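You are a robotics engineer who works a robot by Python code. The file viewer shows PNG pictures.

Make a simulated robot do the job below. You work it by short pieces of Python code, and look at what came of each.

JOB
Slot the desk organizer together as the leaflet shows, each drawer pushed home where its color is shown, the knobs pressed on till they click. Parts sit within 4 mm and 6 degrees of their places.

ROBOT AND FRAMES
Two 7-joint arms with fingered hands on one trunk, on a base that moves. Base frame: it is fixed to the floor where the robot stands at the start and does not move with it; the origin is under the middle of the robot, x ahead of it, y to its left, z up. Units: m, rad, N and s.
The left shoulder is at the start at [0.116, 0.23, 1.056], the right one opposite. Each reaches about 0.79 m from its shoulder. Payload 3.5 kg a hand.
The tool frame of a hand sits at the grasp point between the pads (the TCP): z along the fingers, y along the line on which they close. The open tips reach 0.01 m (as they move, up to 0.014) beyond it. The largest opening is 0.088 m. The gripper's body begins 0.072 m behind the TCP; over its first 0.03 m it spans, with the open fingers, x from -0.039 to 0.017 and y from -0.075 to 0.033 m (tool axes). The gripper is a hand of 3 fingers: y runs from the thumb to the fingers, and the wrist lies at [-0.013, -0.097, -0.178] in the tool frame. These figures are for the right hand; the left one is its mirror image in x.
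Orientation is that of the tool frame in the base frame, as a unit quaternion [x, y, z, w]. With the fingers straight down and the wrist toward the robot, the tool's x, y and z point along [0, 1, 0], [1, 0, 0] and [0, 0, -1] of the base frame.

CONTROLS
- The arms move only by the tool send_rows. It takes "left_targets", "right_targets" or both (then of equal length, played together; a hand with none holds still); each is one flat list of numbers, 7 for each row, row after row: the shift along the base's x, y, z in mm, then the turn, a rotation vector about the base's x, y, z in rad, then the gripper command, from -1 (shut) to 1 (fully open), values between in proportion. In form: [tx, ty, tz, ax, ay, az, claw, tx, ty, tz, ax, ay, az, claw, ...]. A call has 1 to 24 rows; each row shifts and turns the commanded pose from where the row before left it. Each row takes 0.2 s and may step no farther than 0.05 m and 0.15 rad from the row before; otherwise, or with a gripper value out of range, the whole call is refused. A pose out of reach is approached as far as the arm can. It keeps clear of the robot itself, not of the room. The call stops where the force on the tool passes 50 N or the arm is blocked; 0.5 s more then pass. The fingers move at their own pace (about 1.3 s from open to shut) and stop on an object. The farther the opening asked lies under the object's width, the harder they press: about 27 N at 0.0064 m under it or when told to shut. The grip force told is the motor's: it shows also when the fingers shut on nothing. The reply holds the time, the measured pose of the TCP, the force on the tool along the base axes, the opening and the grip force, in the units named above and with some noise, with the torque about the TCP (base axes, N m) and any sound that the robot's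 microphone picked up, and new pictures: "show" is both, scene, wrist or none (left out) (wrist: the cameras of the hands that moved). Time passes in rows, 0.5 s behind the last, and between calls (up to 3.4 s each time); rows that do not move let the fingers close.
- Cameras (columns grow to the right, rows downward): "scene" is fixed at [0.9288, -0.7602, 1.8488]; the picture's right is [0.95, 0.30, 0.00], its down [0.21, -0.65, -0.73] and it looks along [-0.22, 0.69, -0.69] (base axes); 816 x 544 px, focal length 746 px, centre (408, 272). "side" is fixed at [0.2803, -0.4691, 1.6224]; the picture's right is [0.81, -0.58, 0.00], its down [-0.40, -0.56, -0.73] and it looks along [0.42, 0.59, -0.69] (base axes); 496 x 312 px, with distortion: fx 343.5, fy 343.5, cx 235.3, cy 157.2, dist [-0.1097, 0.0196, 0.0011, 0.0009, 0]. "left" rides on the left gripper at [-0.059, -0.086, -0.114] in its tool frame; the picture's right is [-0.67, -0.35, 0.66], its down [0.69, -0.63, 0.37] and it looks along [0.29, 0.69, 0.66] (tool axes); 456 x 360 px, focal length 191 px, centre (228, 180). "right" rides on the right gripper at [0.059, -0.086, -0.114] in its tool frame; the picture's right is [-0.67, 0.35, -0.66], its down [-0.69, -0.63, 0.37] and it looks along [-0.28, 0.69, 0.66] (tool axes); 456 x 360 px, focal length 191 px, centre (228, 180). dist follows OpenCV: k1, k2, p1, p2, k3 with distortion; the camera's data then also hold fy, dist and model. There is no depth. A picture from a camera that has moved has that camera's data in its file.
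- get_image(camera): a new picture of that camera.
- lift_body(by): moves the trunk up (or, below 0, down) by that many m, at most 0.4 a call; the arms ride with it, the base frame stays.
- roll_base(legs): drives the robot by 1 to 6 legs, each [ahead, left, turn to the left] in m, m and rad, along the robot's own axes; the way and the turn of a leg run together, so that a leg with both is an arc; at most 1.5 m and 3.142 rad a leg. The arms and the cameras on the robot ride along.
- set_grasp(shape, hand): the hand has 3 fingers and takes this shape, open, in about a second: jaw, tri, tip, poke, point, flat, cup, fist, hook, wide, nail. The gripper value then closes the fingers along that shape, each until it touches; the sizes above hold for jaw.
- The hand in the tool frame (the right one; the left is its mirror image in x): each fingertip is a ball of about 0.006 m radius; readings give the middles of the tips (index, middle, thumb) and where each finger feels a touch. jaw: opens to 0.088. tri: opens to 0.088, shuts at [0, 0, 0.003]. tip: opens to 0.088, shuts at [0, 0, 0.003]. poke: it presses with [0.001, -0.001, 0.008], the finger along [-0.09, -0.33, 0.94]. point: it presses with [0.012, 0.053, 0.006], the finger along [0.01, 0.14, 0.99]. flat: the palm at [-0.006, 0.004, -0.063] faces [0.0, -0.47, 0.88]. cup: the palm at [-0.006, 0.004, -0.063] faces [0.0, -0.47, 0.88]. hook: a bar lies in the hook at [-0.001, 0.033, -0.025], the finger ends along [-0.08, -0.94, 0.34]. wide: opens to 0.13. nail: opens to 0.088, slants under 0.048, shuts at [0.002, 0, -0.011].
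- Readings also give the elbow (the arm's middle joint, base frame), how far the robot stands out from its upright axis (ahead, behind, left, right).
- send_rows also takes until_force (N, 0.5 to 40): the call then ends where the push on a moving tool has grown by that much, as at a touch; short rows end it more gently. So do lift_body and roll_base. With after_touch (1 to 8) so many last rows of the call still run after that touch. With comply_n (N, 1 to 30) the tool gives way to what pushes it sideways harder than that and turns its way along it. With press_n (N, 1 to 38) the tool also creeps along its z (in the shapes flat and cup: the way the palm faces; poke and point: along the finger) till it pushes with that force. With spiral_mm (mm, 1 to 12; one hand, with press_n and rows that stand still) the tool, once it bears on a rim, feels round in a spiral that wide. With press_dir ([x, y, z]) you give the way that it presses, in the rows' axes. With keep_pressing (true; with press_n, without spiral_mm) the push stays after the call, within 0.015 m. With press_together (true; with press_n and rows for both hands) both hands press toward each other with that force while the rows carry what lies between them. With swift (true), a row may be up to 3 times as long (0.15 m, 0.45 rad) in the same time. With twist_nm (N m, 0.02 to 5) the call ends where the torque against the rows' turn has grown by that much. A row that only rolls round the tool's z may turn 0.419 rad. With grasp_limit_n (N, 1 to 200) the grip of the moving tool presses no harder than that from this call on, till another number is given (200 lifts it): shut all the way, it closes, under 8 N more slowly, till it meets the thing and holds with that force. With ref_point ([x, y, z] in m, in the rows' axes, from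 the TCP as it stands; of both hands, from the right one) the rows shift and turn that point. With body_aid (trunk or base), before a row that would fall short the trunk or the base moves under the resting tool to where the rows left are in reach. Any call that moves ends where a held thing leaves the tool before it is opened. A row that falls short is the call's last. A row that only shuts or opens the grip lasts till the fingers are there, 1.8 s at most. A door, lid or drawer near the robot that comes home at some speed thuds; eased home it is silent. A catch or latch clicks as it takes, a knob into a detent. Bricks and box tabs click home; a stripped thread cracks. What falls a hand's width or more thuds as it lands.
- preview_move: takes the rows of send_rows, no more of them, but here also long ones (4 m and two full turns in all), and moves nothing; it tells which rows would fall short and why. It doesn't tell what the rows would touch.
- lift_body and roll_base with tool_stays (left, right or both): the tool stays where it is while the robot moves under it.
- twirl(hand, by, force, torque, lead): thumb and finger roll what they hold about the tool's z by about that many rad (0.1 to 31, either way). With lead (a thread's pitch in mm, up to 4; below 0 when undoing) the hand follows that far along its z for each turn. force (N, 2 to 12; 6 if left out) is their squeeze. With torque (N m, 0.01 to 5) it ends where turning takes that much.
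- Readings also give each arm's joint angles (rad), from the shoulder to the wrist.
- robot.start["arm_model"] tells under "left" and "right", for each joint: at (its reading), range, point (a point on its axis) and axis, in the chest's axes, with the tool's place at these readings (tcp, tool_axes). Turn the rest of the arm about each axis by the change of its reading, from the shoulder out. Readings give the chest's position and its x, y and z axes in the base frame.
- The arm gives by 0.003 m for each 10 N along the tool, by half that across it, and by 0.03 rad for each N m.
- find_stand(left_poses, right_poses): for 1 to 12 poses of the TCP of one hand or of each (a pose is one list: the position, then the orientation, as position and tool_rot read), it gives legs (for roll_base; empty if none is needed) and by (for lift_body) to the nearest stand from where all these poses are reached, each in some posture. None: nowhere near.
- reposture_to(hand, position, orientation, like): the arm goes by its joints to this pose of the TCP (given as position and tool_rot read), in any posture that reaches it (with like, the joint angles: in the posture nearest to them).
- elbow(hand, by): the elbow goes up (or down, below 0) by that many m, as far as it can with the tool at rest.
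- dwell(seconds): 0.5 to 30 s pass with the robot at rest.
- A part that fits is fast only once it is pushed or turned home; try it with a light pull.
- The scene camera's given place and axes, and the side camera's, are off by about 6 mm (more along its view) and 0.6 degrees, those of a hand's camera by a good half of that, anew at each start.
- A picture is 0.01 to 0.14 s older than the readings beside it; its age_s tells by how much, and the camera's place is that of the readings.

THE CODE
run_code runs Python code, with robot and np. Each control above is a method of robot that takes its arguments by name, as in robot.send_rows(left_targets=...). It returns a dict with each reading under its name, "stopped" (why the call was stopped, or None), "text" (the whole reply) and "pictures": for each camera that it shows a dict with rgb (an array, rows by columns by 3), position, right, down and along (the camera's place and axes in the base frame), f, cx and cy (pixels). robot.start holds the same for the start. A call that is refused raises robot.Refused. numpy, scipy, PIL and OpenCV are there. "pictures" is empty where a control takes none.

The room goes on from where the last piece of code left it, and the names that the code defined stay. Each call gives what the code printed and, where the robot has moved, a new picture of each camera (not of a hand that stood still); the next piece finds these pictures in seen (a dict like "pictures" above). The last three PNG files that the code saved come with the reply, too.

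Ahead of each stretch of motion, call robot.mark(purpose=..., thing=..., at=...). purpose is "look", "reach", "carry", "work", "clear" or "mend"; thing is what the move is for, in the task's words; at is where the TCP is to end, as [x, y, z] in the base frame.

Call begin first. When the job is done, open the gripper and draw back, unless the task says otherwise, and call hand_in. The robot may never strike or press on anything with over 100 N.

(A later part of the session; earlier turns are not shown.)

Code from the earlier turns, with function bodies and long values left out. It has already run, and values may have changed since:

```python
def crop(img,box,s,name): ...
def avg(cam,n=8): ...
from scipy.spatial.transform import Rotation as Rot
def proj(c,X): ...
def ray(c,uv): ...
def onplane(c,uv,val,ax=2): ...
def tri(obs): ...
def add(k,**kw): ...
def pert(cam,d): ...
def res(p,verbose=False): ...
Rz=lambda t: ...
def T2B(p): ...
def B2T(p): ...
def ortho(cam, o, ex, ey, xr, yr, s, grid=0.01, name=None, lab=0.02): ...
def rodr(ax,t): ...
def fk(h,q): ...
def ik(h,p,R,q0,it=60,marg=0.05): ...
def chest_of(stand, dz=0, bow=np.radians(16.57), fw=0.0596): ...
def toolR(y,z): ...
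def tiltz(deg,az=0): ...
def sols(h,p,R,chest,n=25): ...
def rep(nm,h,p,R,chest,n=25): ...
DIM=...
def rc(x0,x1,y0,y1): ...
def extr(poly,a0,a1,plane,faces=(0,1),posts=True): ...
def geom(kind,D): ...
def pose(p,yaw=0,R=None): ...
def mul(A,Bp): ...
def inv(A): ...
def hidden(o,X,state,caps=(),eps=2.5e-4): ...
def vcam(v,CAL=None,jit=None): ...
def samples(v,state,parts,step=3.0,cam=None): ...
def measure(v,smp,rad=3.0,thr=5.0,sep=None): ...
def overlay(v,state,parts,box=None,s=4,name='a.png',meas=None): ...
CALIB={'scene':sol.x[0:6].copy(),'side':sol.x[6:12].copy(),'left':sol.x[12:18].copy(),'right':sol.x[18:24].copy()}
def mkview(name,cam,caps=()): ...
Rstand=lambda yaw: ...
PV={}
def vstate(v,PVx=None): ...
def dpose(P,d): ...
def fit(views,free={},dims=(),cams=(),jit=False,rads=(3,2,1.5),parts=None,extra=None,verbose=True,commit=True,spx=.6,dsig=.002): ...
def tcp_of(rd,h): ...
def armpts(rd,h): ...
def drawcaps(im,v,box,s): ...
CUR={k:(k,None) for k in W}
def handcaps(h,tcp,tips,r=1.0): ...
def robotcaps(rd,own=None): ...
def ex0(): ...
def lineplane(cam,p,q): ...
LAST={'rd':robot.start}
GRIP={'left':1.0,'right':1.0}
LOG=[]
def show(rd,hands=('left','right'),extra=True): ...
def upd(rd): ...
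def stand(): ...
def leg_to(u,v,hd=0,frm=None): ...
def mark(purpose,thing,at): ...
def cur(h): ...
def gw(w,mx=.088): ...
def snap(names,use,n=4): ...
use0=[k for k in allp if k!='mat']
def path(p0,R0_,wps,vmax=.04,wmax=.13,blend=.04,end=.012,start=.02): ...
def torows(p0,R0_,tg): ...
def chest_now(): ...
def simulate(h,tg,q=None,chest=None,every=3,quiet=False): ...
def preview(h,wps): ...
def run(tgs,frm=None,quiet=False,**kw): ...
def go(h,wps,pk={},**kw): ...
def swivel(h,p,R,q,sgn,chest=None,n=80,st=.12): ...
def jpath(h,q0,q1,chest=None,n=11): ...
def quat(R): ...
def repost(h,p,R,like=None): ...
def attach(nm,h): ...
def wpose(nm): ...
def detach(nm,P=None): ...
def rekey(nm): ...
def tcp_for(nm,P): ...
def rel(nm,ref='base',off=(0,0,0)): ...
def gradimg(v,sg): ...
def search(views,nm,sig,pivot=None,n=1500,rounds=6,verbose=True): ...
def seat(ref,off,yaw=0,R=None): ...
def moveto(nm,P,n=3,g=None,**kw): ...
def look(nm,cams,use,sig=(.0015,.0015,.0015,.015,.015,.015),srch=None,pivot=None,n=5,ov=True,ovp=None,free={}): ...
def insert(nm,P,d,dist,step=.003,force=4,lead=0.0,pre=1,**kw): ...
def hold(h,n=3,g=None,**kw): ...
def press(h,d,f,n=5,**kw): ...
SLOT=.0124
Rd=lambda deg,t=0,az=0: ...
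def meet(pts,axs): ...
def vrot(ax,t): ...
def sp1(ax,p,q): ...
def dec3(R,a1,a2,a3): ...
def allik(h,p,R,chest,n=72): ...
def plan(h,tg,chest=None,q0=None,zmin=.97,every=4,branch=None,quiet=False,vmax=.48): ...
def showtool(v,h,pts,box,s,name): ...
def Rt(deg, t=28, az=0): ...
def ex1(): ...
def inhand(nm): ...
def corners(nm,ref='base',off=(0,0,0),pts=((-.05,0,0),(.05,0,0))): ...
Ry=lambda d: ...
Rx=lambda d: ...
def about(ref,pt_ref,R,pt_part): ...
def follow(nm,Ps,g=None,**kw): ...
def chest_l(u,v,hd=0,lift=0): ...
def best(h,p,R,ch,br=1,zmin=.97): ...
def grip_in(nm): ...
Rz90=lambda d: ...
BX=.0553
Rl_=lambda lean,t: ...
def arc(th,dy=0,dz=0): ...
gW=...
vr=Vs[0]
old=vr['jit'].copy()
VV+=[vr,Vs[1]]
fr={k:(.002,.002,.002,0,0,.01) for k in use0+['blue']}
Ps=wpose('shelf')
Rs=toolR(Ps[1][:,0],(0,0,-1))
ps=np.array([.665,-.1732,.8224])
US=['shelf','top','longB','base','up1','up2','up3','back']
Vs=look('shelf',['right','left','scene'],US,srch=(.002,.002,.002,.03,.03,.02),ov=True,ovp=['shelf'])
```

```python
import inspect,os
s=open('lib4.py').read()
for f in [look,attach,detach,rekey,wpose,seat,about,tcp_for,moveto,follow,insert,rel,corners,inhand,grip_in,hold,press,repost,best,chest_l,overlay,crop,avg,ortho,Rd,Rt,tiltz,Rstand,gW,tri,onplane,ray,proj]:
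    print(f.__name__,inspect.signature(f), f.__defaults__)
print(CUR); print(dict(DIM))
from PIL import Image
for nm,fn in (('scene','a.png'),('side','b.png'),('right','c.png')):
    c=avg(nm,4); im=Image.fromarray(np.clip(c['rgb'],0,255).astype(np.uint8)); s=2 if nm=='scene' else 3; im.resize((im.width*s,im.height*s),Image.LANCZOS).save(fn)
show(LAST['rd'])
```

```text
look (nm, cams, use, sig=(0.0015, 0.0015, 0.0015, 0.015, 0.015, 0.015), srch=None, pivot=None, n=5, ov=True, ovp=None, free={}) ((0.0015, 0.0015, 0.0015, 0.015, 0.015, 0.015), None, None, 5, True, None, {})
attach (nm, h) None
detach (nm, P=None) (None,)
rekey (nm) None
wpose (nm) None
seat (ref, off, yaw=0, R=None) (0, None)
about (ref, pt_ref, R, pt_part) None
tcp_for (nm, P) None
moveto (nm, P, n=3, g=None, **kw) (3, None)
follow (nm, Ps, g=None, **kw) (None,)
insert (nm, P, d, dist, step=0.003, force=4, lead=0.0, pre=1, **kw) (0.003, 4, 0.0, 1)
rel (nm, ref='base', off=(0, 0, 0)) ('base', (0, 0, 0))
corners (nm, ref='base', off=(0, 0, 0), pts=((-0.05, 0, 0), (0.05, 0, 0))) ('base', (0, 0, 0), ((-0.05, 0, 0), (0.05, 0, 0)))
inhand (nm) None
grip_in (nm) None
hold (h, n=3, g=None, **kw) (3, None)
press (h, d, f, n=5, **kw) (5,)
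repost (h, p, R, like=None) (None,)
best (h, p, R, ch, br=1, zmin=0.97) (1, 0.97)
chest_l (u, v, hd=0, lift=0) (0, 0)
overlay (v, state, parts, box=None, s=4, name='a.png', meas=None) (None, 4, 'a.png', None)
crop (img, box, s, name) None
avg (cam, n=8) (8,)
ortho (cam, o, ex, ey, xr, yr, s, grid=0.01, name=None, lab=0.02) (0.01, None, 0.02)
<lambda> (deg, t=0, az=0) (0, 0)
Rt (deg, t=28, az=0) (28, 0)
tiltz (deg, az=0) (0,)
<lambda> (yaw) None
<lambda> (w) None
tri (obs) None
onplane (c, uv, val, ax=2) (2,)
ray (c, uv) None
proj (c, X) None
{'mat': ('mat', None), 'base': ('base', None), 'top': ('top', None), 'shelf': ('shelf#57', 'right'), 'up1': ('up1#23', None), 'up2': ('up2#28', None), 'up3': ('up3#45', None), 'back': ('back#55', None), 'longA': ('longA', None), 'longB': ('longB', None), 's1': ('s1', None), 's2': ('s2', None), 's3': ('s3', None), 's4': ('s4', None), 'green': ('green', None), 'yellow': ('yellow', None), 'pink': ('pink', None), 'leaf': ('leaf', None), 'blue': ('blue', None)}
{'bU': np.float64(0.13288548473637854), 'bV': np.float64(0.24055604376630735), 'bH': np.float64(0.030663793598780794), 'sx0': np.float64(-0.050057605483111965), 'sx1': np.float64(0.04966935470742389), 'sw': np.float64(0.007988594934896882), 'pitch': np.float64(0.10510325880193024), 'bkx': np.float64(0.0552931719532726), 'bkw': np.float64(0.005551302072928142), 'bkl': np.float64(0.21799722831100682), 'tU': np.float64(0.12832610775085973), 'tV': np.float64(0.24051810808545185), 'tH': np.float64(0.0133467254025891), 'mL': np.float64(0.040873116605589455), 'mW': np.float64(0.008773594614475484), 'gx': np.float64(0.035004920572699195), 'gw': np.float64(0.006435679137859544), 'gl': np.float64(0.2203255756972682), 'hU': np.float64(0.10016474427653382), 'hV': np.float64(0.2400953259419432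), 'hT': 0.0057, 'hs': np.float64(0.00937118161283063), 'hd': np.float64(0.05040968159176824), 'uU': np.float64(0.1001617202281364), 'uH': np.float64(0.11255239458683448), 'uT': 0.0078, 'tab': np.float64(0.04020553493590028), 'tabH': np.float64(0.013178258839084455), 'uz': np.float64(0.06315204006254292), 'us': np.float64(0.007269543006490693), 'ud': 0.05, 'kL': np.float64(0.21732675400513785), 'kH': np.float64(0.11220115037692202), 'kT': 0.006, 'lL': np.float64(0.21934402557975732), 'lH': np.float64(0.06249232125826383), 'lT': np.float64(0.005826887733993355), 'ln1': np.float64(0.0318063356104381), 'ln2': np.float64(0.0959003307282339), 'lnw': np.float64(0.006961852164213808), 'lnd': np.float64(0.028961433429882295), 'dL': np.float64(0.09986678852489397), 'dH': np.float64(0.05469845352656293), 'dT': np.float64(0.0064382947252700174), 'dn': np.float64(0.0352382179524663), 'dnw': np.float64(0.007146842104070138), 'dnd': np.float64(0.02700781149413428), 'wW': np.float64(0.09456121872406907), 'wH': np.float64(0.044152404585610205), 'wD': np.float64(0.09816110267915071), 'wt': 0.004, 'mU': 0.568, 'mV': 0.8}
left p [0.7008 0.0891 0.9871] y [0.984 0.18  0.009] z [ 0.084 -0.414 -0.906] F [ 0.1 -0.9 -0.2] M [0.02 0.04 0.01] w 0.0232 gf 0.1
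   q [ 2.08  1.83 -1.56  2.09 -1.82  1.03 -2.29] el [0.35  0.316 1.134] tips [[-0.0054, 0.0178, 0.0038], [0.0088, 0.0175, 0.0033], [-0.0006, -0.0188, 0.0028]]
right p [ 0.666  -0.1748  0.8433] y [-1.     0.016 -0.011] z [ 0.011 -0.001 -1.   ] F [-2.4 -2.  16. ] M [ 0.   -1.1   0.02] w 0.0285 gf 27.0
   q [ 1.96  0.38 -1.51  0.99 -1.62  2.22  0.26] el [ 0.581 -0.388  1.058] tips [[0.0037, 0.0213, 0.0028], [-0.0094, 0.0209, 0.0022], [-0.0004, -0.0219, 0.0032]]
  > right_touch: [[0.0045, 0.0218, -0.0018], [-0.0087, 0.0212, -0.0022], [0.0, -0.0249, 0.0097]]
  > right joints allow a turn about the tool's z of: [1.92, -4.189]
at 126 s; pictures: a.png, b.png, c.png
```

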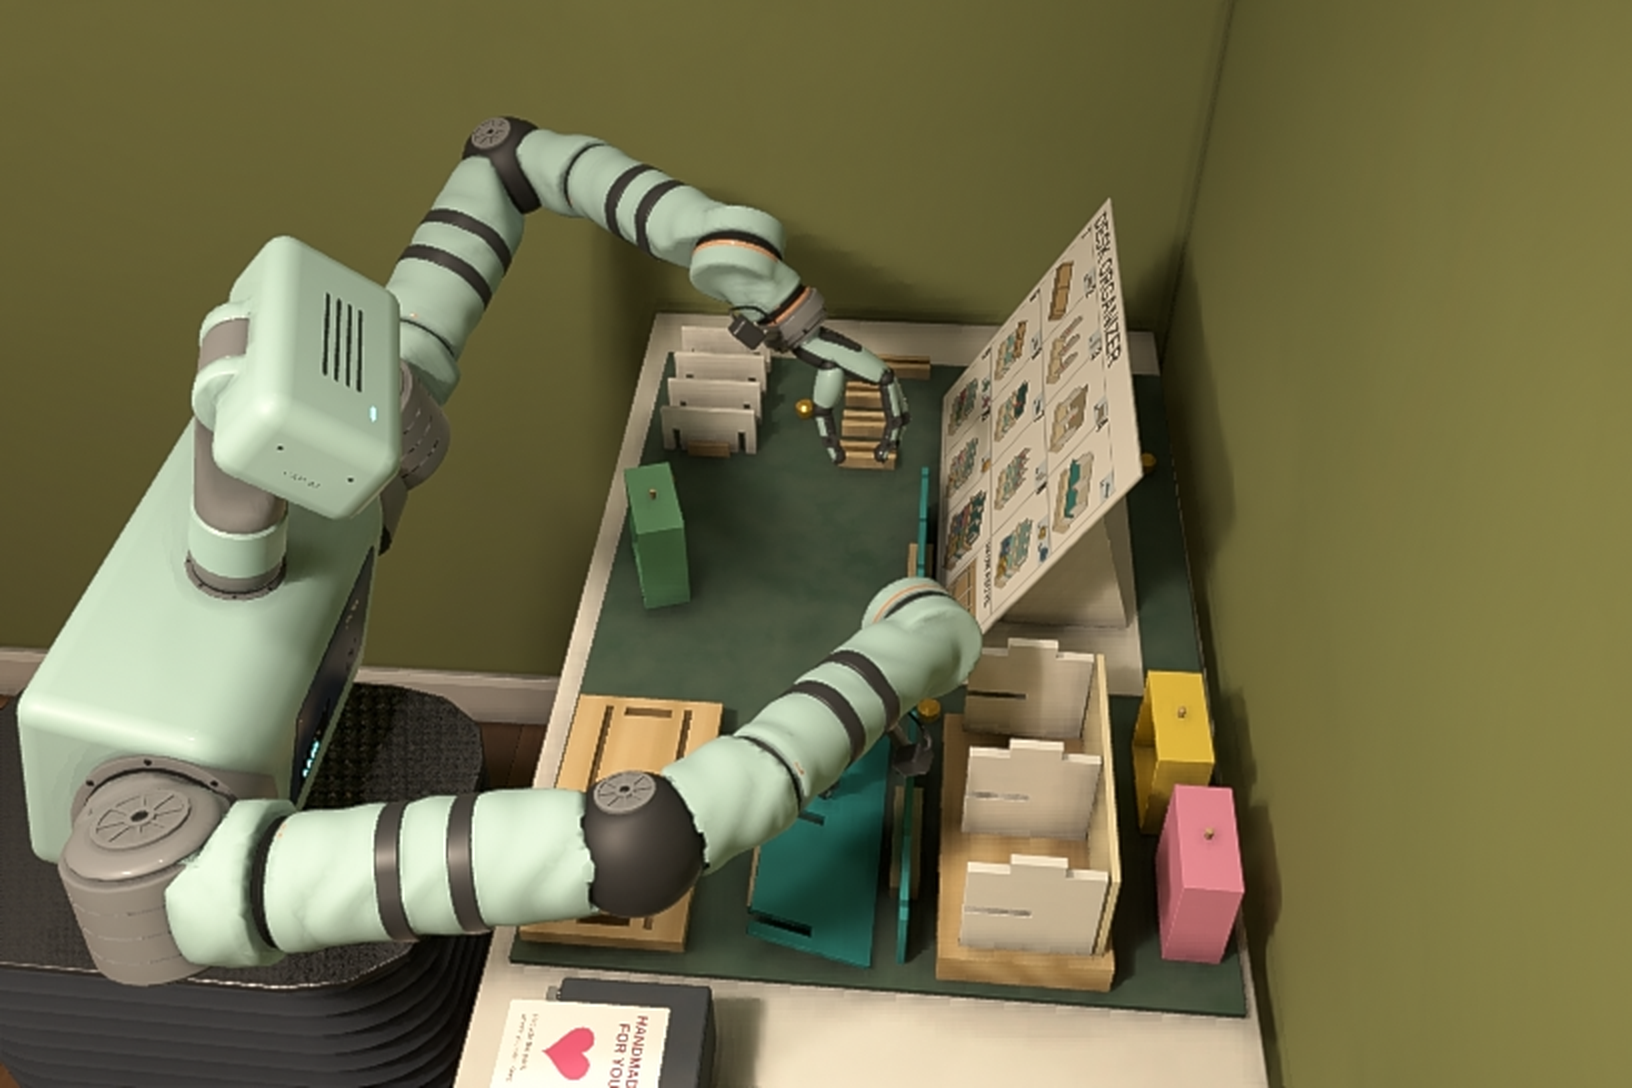

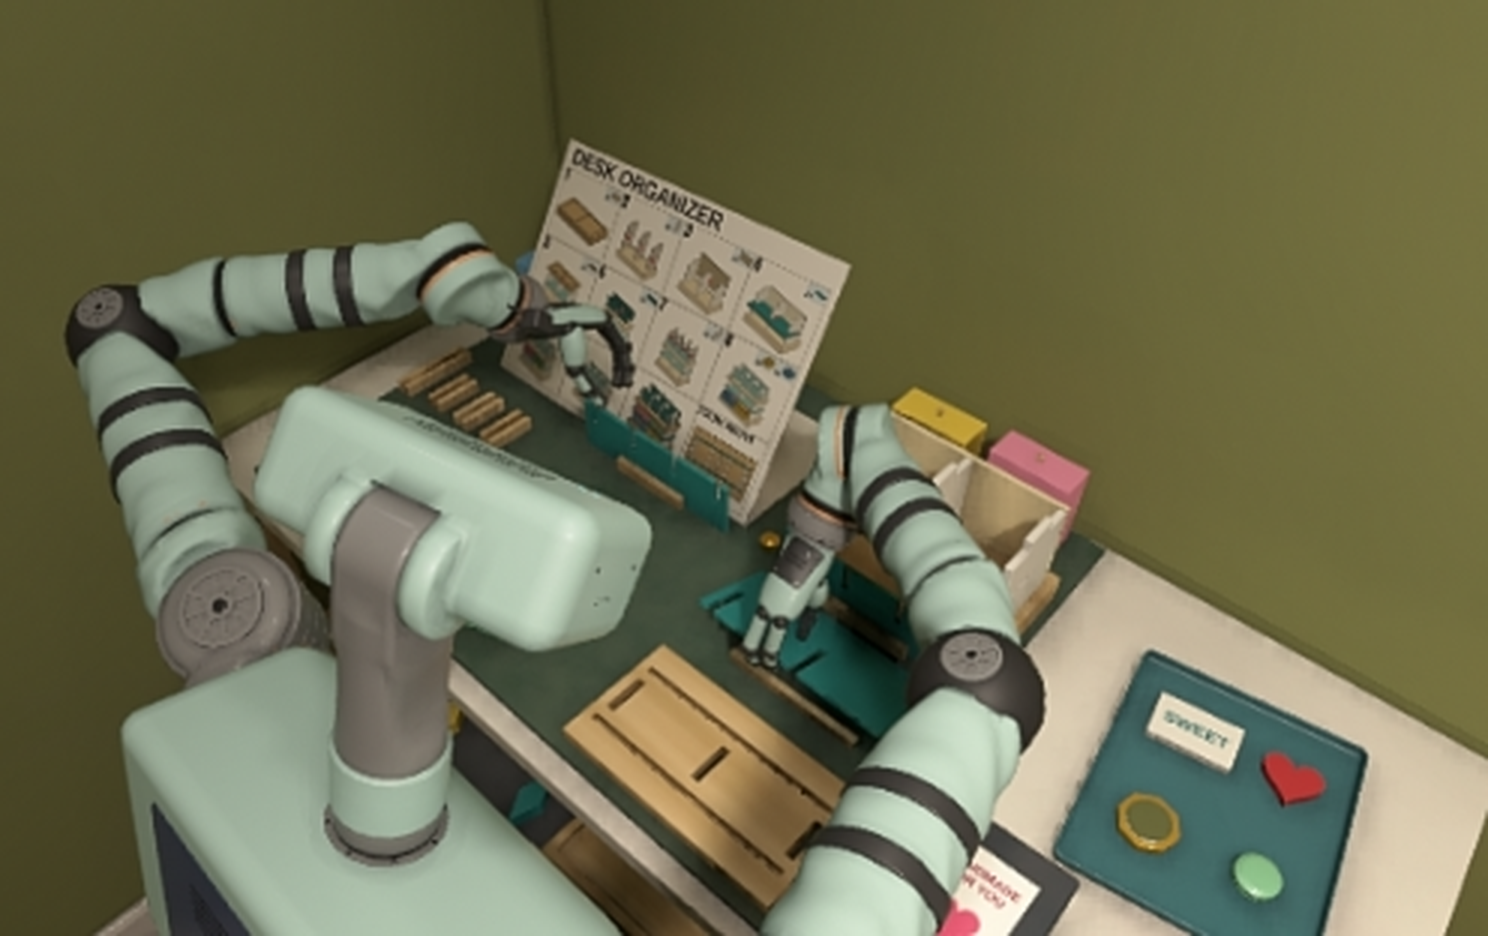

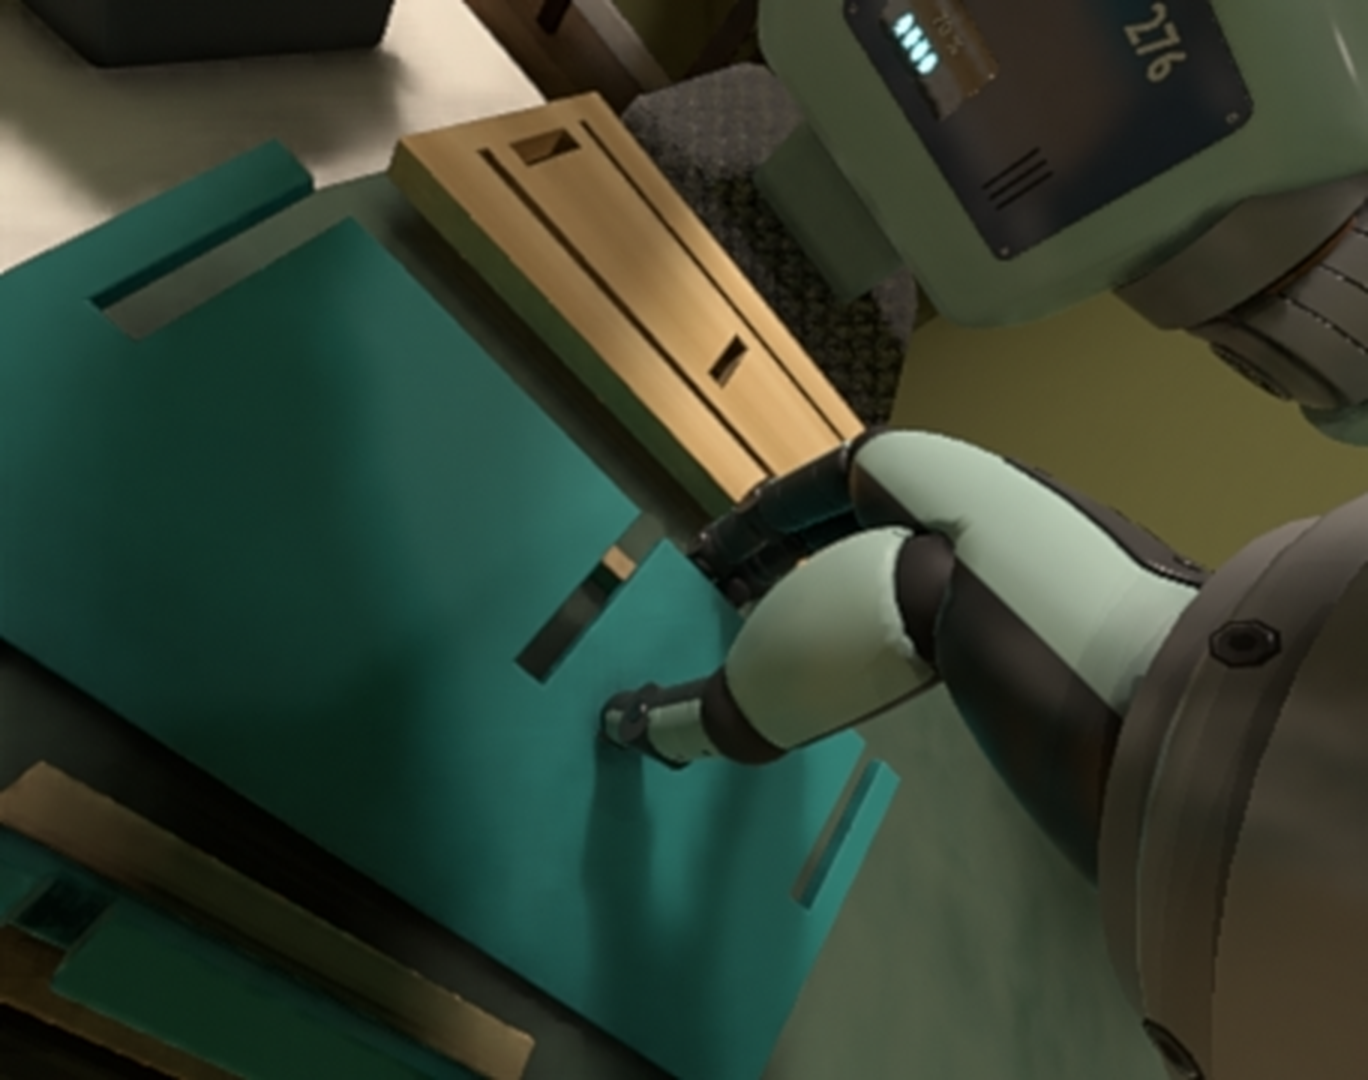

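```python
print(Rot.from_matrix(Ry(20)).as_rotvec())
P=(np.array([0.693,-0.198,0.8335]),Ry(20.5)@Rz(np.radians(179.3)))
detach('shelf',P)
vs=look('shelf',['scene','side','right'],['shelf','top','longB'],sig=(.004,.004,.004,.04,.04,.04),srch=(.005,.005,.003,.02,.03,.03))
print(wpose('shelf'))
```

```text
[0.     0.3491 0.    ]
search shelf 457.8 -> 762.9 [-1.3  0.4 -0.3  0.5 -0.1 -0.8]
views: [('scene', 239, 0.17), ('side', 145, 0.09), ('right', 690, 0.19)]
shelf#59 [ 0.6916 -0.1983  0.8323] rv [ 32.3  -0.5 175.8] moved [-0.1 -0.7 -1.  -0.2  0.4  0.1] sd [0.1 0.1 0.2 0.1 0.3 0.1]
(array([ 0.6916, -0.1983,  0.8323]), array([[-0.9344, -0.0227,  0.3556],
       [ 0.0206, -0.9997, -0.0096],
       [ 0.3557, -0.0016,  0.9346]]))
at 126 s; pictures: a.png, b.png, c.png
```

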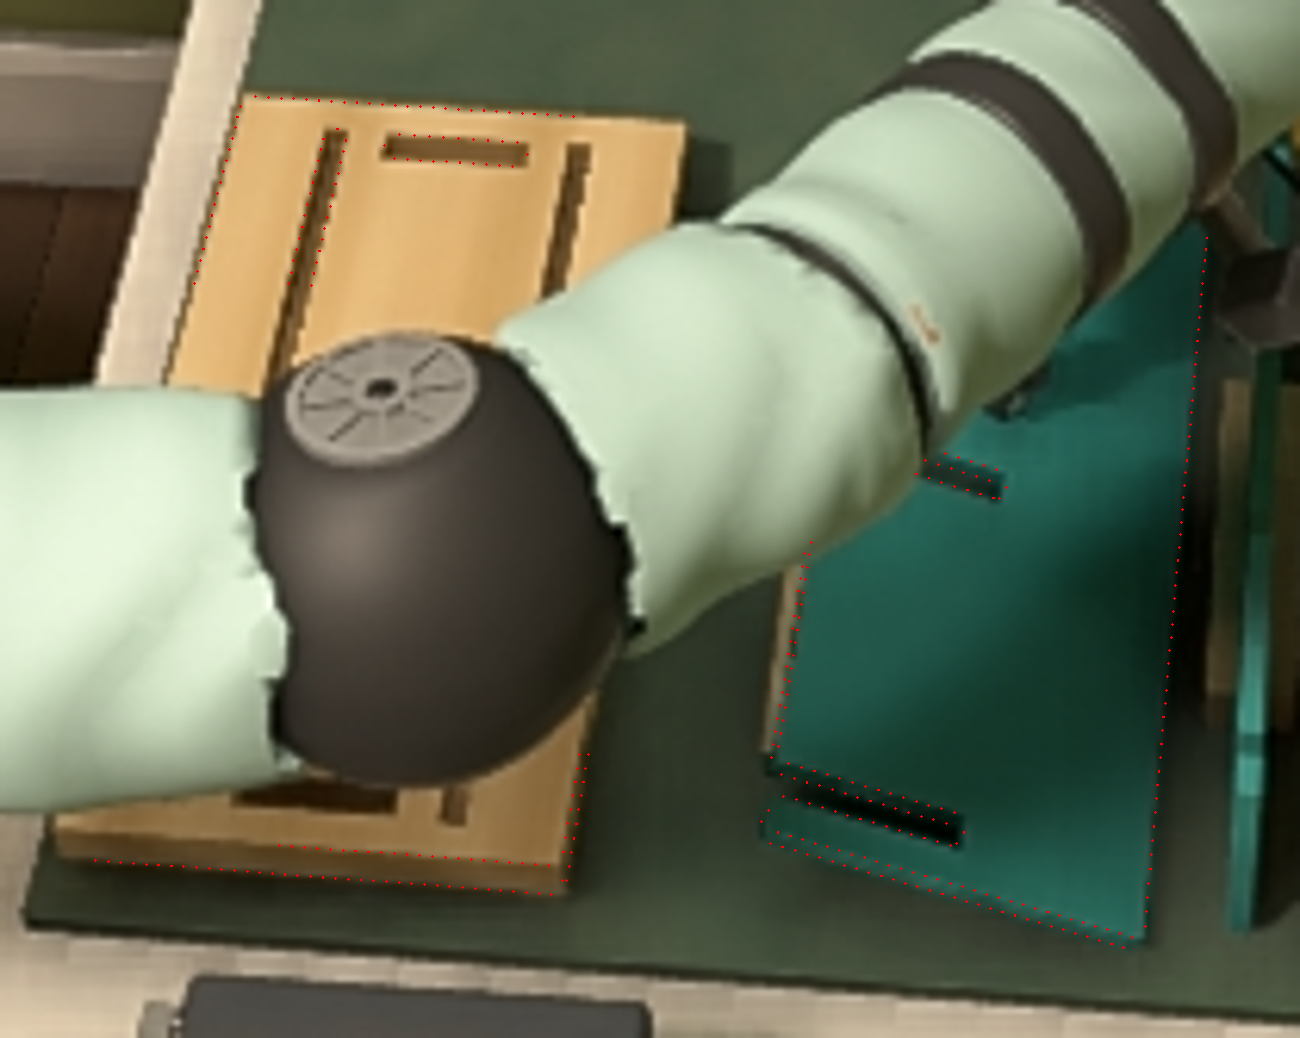

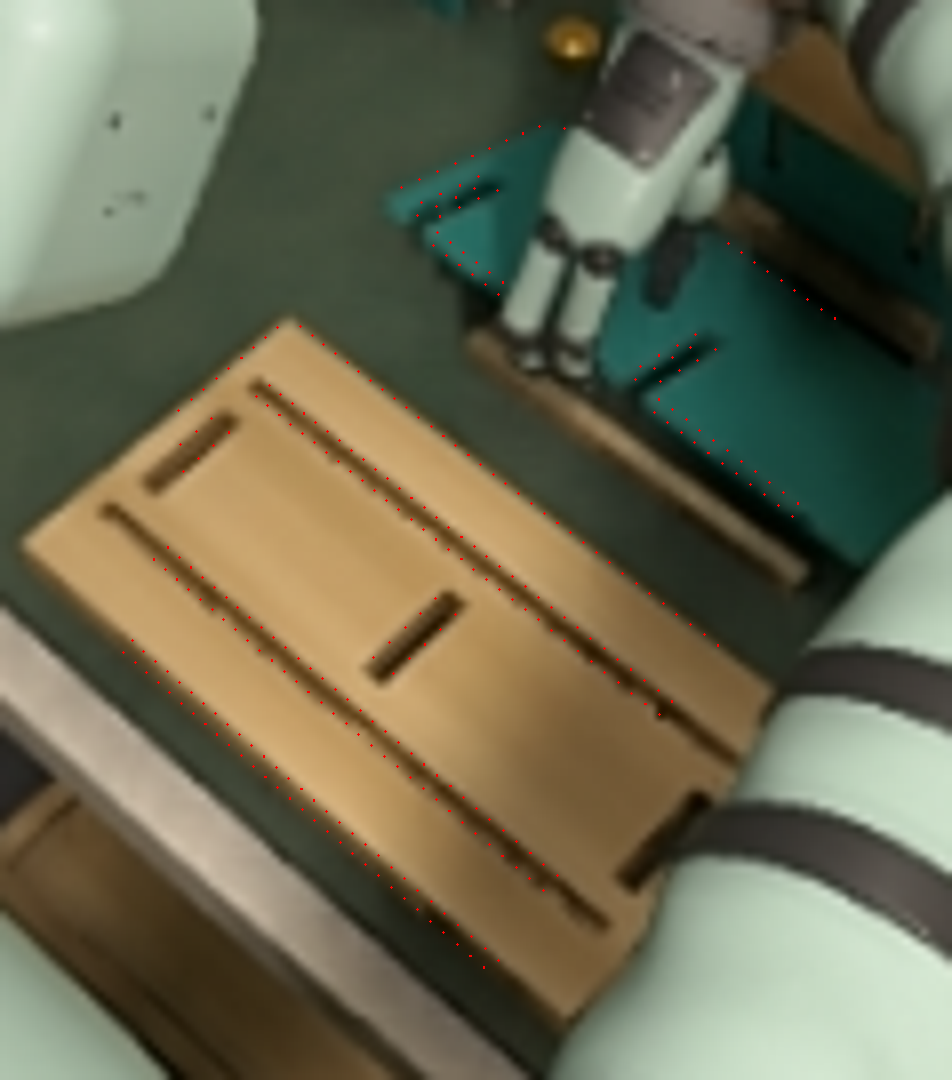

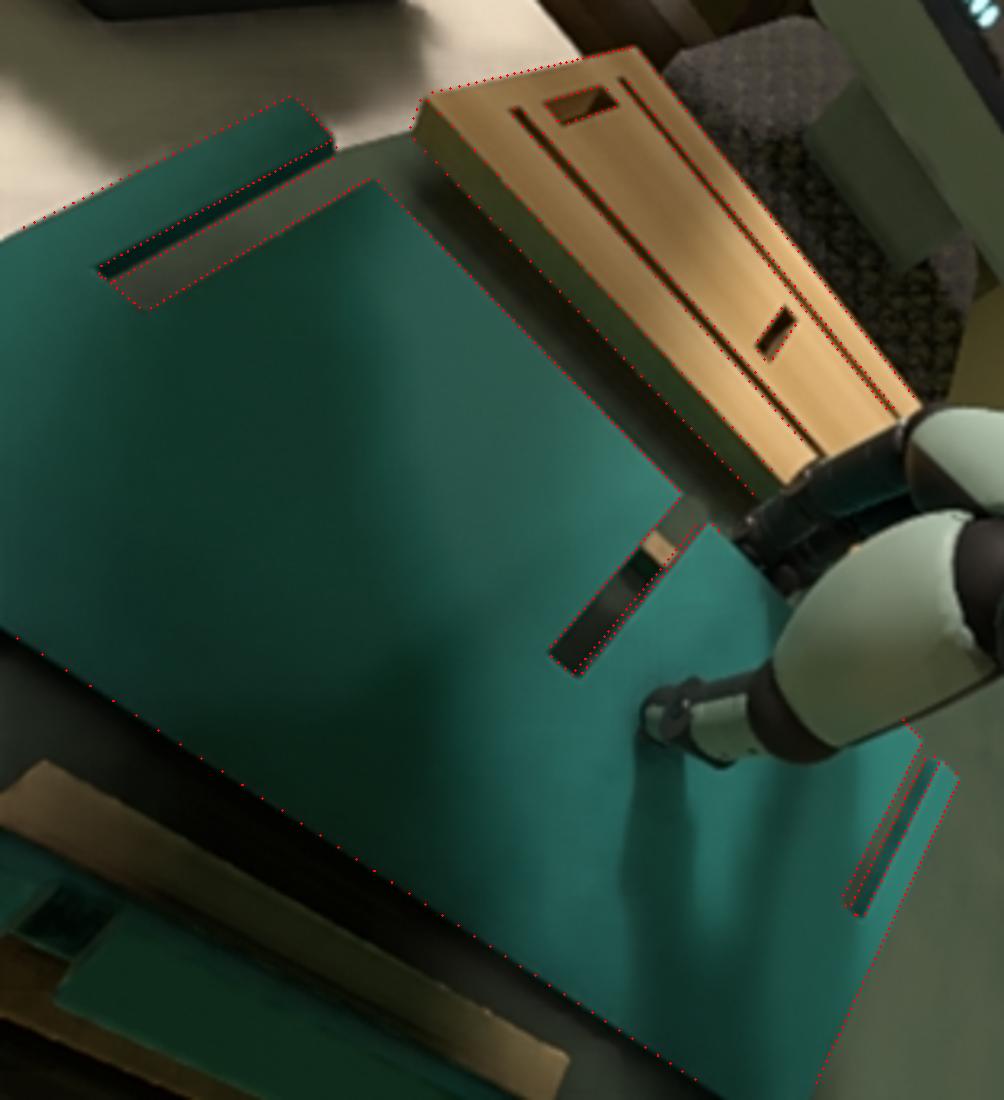

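```python
for r in LOG[-8:]:
    if 'right_position' in r:
        p,R=tcp_of(r,'right'); print(r['time_s'],p.round(4),R[:,2].round(3),r.get('right_grip_width'),r.get('right_gripper_force'),r.get('right_shape'),r.get('right_fingertips'),r.get('right_touch'),B2T(r['right_ft_force']).round(1),B2T(r['right_ft_torque']).round(2))
print(gW(.13),gW(.1),gW(0))
vs=snap(['scene','side','right'],['shelf'],n=8)
cs,cd,cr=[vcam(v) for v in vs]
# riser rail seen through the centre slot (right cam, pixels at x3)
for px in [(617,545),(635,568),(622,582),(602,562),(590,578),(608,598)]:
    print(px,[np.round(onplane(cr,(px[0]/3,px[1]/3),z),4) for z in (.821,)])
for px in [(42,762),(0,800),(535,1040),(527,1075),(0,830)]:
    print('holder',px,[np.round(onplane(cr,(px[0]/3,px[1]/3),z),4) for z in (.8107,.823,.827)])
print(sorted(os.listdir('pics'))[-12:])
```

```text
111.9 [ 0.6192 -0.4295  1.0246] [ 0.002  0.004 -1.   ] 0.0875 0.0 jaw [[0.005, 0.0494, 0.0014], [-0.0087, 0.0498, 0.0022], [0.0002, -0.0497, 0.001]] None [ 0.2  0.2 -0.6] [0.03 0.03 0.03]
112.6 [ 0.6194 -0.4295  1.0246] [ 0.005  0.008 -1.   ] 0.0875 0.0 jaw [[0.005, 0.0494, 0.0014], [-0.0087, 0.0498, 0.0022], [0.0002, -0.0497, 0.001]] None [0.4 0.9 0.2] [-0.03 -0.01 -0.01]
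113.6 [ 0.6193 -0.4295  1.0247] [ 0.005  0.008 -1.   ] 0.1283 0.0 wide [[0.0055, 0.0673, -0.0101], [-0.009, 0.07, -0.0106], [0.0, -0.07, -0.0122]] None [-0.5  0.2 -0.6] [ 0.01 -0.01  0.02]
117.4 [ 0.6236 -0.3358  0.9916] [-0.007 -0.005 -1.   ] 0.117 0.1 wide [[0.0051, 0.0638, -0.0077], [-0.009, 0.0642, -0.0047], [0.0001, -0.0634, -0.0069]] None [0.  0.2 0.3] [0.04 0.02 0.02]
120.3 [ 0.6657 -0.1728  0.8833] [ 0.  0. -1.] 0.117 0.0 wide [[0.0051, 0.0638, -0.0077], [-0.009, 0.0642, -0.0047], [0.0001, -0.0634, -0.0069]] None [ 0.   0.  -0.4] [-0.01 -0.02  0.  ]
123.5 [ 0.6639 -0.1704  0.8225] [ 0.002  0.001 -1.   ] 0.1081 0.0 wide [[0.0053, 0.0588, -0.0029], [-0.0088, 0.0597, -0.0033], [0.0, -0.0605, -0.004]] None [-0.6  0.3 -0.2] [ 0.    0.   -0.05]
125.2 [ 0.6643 -0.1749  0.8237] [ 0.006 -0.001 -1.   ] 0.0931 26.7 wide [[0.0044, 0.0512, 0.0014], [-0.0094, 0.0499, 0.0032], [-0.0004, -0.0555, -0.0025]] [[0.0054, 0.0469, -0.002], [-0.0085, 0.0465, 0.0019], [0.0003, -0.0537, -0.0019]] [ 0.9 -0.5  4.6] [-0.07 -0.13  0.  ]
126.2 [ 0.666  -0.1748  0.8433] [ 0.011 -0.001 -1.   ] 0.0285 27.0 wide [[0.0037, 0.0213, 0.0028], [-0.0094, 0.0209, 0.0022], [-0.0004, -0.0219, 0.0032]] [[0.0045, 0.0218, -0.0018], [-0.0087, 0.0212, -0.0022], [0.0, -0.0249, 0.0097]] [-2.4 -2.  16. ] [ 0.   -1.1   0.02]
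1.0 0.5384615384615385 -1.0
(617, 545) [array([ 0.6598, -0.0593,  0.821 ])]
(635, 568) [array([ 0.6597, -0.0497,  0.821 ])]
(622, 582) [array([ 0.6676, -0.0494,  0.821 ])]
(602, 562) [array([ 0.6691, -0.0584,  0.821 ])]
(590, 578) [array([ 0.6766, -0.0571,  0.821 ])]
(608, 598) [array([ 0.6759, -0.0488,  0.821 ])]
holder (42, 762) [array([ 0.7836, -0.0947,  0.8107]), array([ 0.7837, -0.0931,  0.823 ]), array([ 0.7837, -0.0925,  0.827 ])]
holder (0, 800) [array([ 0.7899, -0.093 ,  0.8107]), array([ 0.7894, -0.0914,  0.823 ]), array([ 0.7893, -0.0909,  0.827 ])]
holder (535, 1040) [array([0.7609, 0.0139, 0.8107]), array([0.7628, 0.0066, 0.823 ]), array([0.7634, 0.0043, 0.827 ])]
holder (527, 1075) [array([0.7661, 0.0167, 0.8107]), array([0.7675, 0.0092, 0.823 ]), array([0.768 , 0.0067, 0.827 ])]
holder (0, 830) [array([ 0.7922, -0.0889,  0.8107]), array([ 0.7915, -0.0877,  0.823 ]), array([ 0.7913, -0.0873,  0.827 ])]
['693_right.json', '693_right.png', '694_right.json', '694_right.png', '695_right.json', '695_right.png', '696_right.json', '696_right.png', '697_right.json', '697_right.png', '698_right.json', '698_right.png']
at 126 s; pictures: none, as the robot has not moved
```

```python
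p0,R0_=cur('right'); R1=Ry(3)@Rd(180)
mark('mend','shelf',(0.664,-0.175,0.838))
tg=[]
for k,(u,z,w) in enumerate([(0.6685,0.8425,0.035),(0.671,0.840,0.040),(0.6735,0.837,0.045),(0.675,0.8345,0.050),(0.672,0.835,0.055),(0.668,0.8365,0.060),(0.664,0.838,0.066)]):
    t=(k+1)/7; tg.append((np.array([u,-0.175,z]),Rot.from_rotvec(Rot.from_matrix(R1@R0_.T).as_rotvec()*t).as_matrix()@R0_,gW(w)))
run({'right':tg})
detach('shelf',(np.array([0.687,-0.198,0.8268]),Rz(np.radians(179))))
vs=look('shelf',['scene','side','right'],['shelf','top','longB'],sig=(.004,.004,.004,.04,.04,.04),srch=(.005,.004,.002,.01,.08,.03))
print(wpose('shelf'))
```

```text
right p [ 0.6645 -0.1736  0.8337] y [-0.998  0.002  0.063] z [-0.063  0.005 -0.998] F [0.9 0.2 0.8] M [ 0.03 -0.09  0.01] w 0.0799 gf 0.0
   q [ 1.95  0.34 -1.55  0.9  -1.61  2.29  0.14] el [ 0.579 -0.377  1.05 ] tips [[0.0047, 0.0396, 0.0035], [-0.0093, 0.0387, 0.0028], [-0.0001, -0.0506, -0.0005]]
  > right_touch: [-, -, [0.0, -0.0493, 0.0056]]
  > right joints allow a turn about the tool's z of: [1.92, -4.189]
   err mm [ 0.5  1.4 -4.3] deg [ 0.29  0.64 -0.11]
search shelf 293.1 -> 685.6 [11.2 -0.5  2.1  0.1 14.6  1.1]
views: [('scene', 227, 0.19), ('side', 131, 0.08), ('right', 600, 0.21)]
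shelf#61 [ 0.6996 -0.1983  0.8281] rv [ 24.5  -0.1 178.3] moved [ 1.4  0.2 -0.8  0.1  1.  -0.2] sd [0.1 0.1 0.2 0.1 0.3 0.1]
(array([ 0.6996, -0.1983,  0.8281]), array([[-0.963 , -0.0004,  0.2696],
       [ 0.0001, -1.    , -0.001 ],
       [ 0.2696, -0.001 ,  0.963 ]]))
at 128 s; pictures: scene, right, side, a.png, b.png, c.png
```

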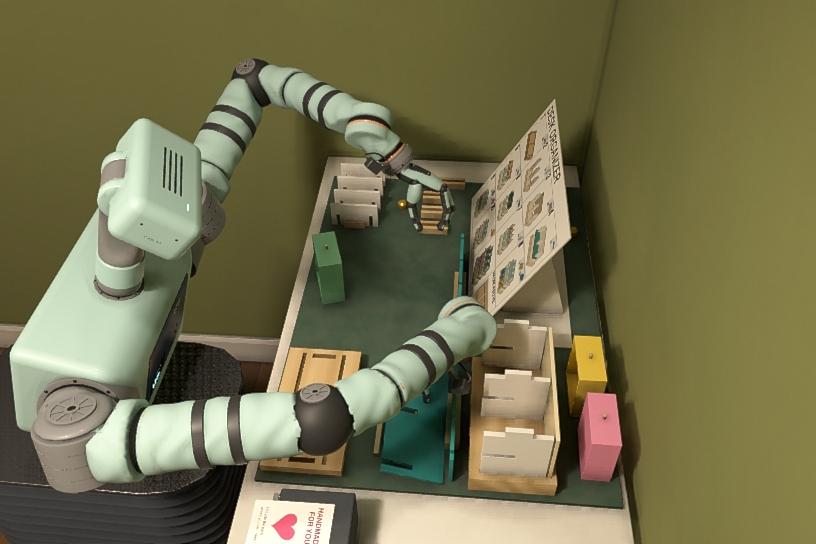

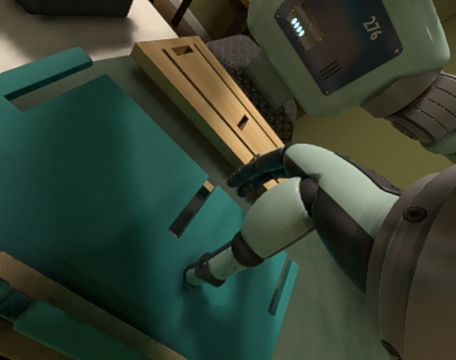

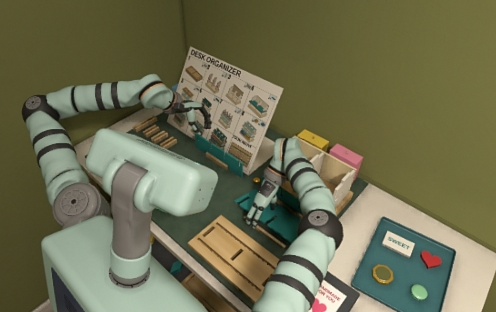

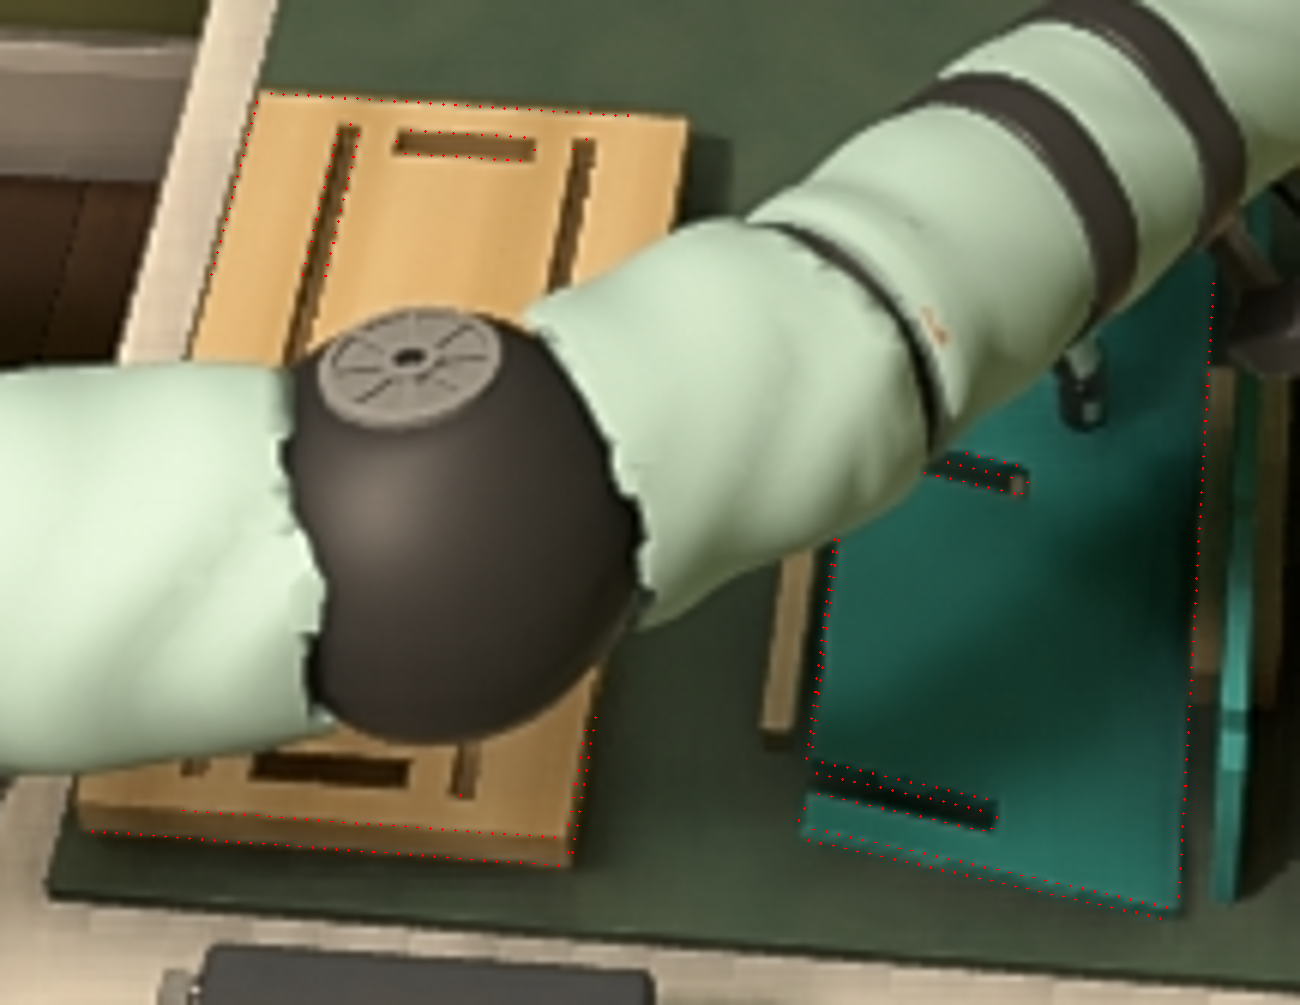

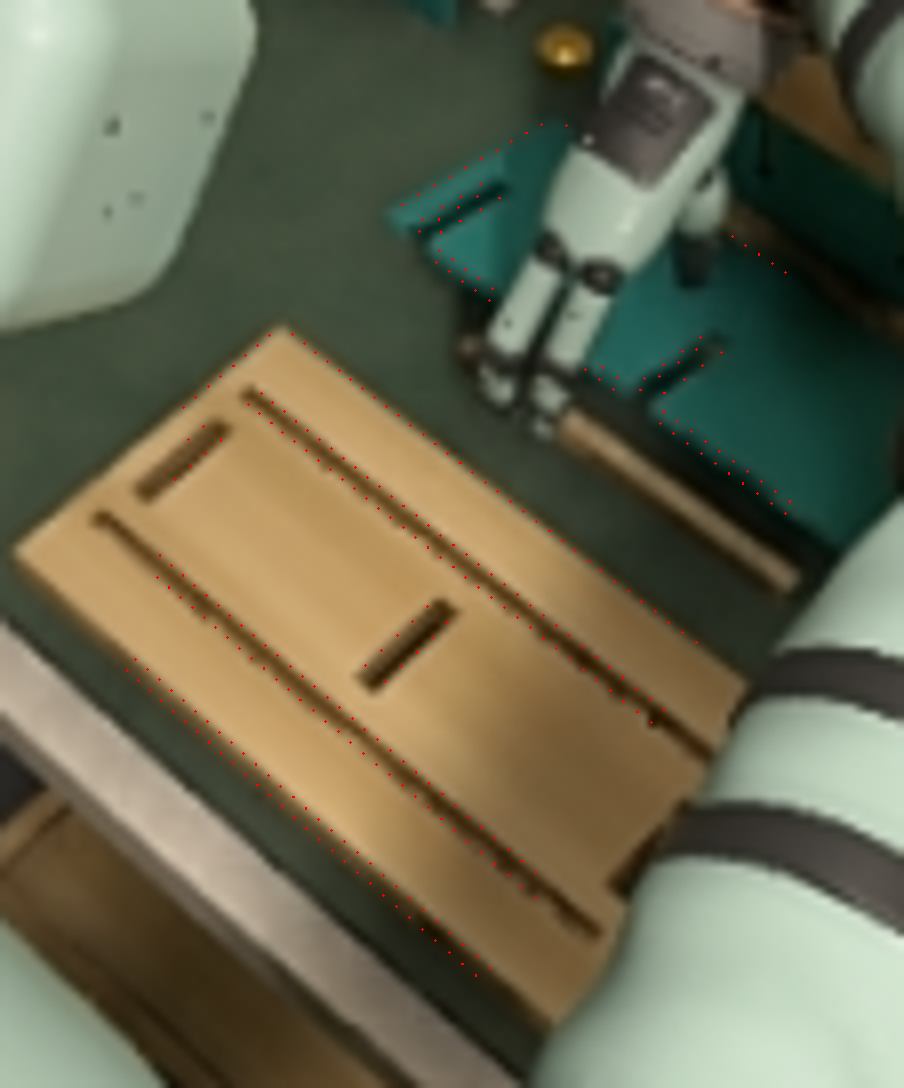

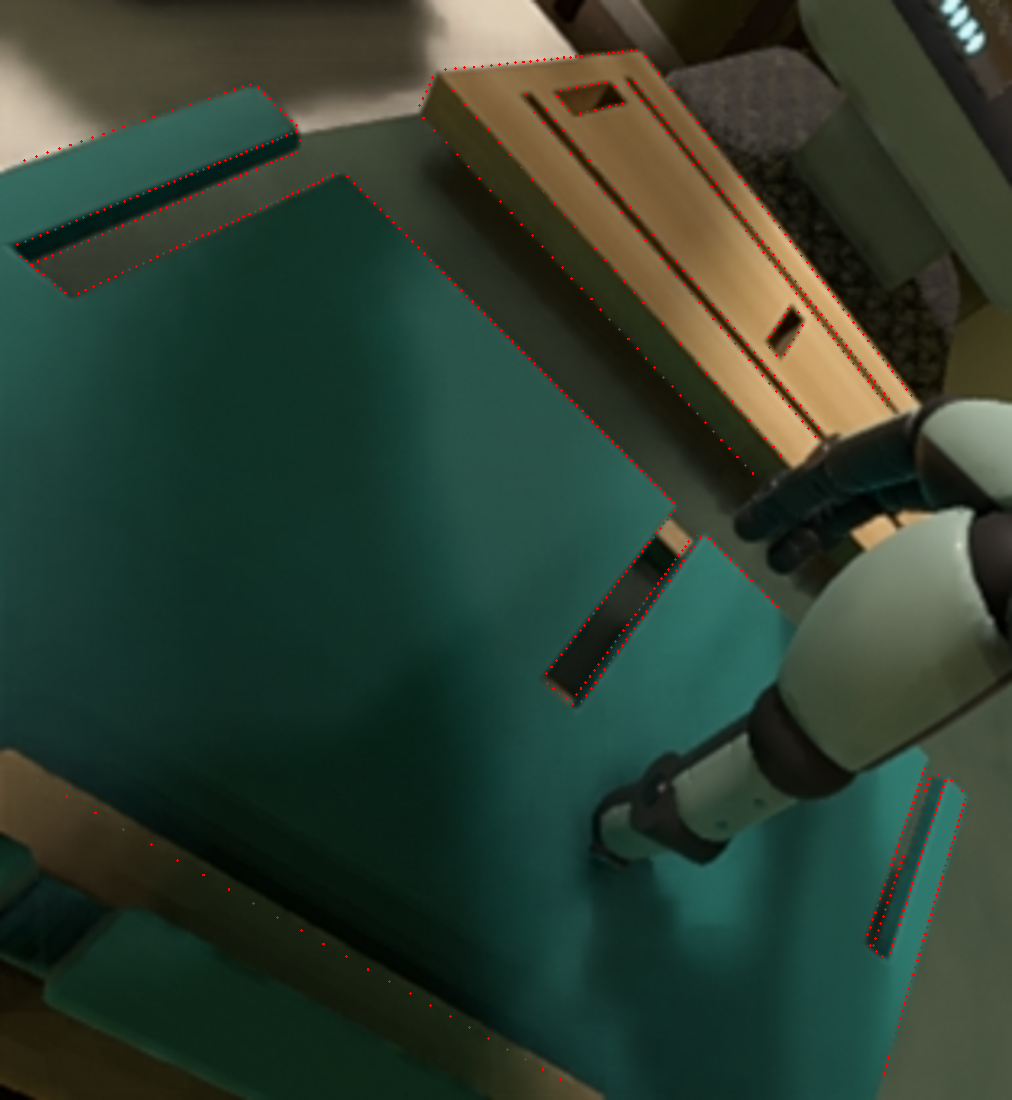

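```python
p0,R0_=cur('right'); tip=np.array(LAST['rd']['right_fingertips'][2]); th0=p0+R0_@tip; print(th0)
R1=Ry(12)@Rd(180); rv=Rot.from_matrix(R1@R0_.T).as_rotvec()
tg=[]
for t,d in [(0,0),(0.15,0),(0.35,.002),(0.55,.006),(.75,.011),(.9,.016),(1,.021),(1,.026),(1,.030),(1,.033),(1,.035),(1,.035)]:
    R=Rot.from_rotvec(rv*t).as_matrix()@R0_; tg.append((th0+np.array([-d,0,0.0015*d/.035])-R@tip,R,GRIP['right']))
print(tg[-1][0], tg[-1][0]+tg[-1][1]@np.array(LAST['rd']['right_fingertips'][0]))
simulate('right',tg,quiet=True)
mark('mend','shelf',tg[-1][0])
run({'right':tg},press_n=3,press_dir=[0,0,-1])
detach('shelf',(np.array([0.668,-0.198,0.8268]),Rz(np.radians(179))))
vs=look('shelf',['scene','side','right'],['shelf','top','longB'],sig=(.004,.004,.004,.04,.04,.04),srch=(.01,.004,.002,.01,.05,.03))
print(wpose('shelf'))
```

```text
[ 0.7151 -0.1736  0.831 ]
[ 0.6305 -0.1737  0.8425] [ 0.591  -0.1784  0.8473]
right p [ 0.6279 -0.1739  0.8403] y [-0.977  0.002  0.212] z [-0.212  0.005 -0.977] F [-0.   0.9  3.4] M [ 0.05 -0.17  0.04] w 0.0657 gf 0.1
   q [ 1.92  0.35 -1.53  0.98 -1.55  2.35  0.17] el [ 0.583 -0.387  1.04 ] tips [[0.0047, 0.0396, 0.0035], [-0.0087, 0.0389, 0.0025], [0.0004, -0.0406, 0.0013]]
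  > right_touch: [-, -, [0.0031, -0.0454, 0.0084]]
  > right joints allow a turn about the tool's z of: [1.92, -4.189]
   err mm [-2.6 -0.2 -2.2] deg [ 0.27  0.21 -0.15]
search shelf 168.8 -> 527.1 [ 29.4   1.1  -2.    0.3 -10.1   0.6]
views: [('scene', 210, 0.18), ('side', 141, 0.08), ('right', 469, 0.17)]
shelf#63 [ 0.696  -0.1982  0.8272] rv [  22.9   -0.  -178.5] moved [-1.4 -1.2  2.4 -0.4 -4.6  0.3] sd [0.2 0.2 0.3 0.1 0.3 0.1]
(array([ 0.696 , -0.1982,  0.8272]), array([[-0.9677,  0.0002, -0.2523],
       [-0.0003, -1.    ,  0.0001],
       [-0.2523,  0.0001,  0.9677]]))
at 131 s; pictures: scene, right, side, a.png, b.png, c.png
```

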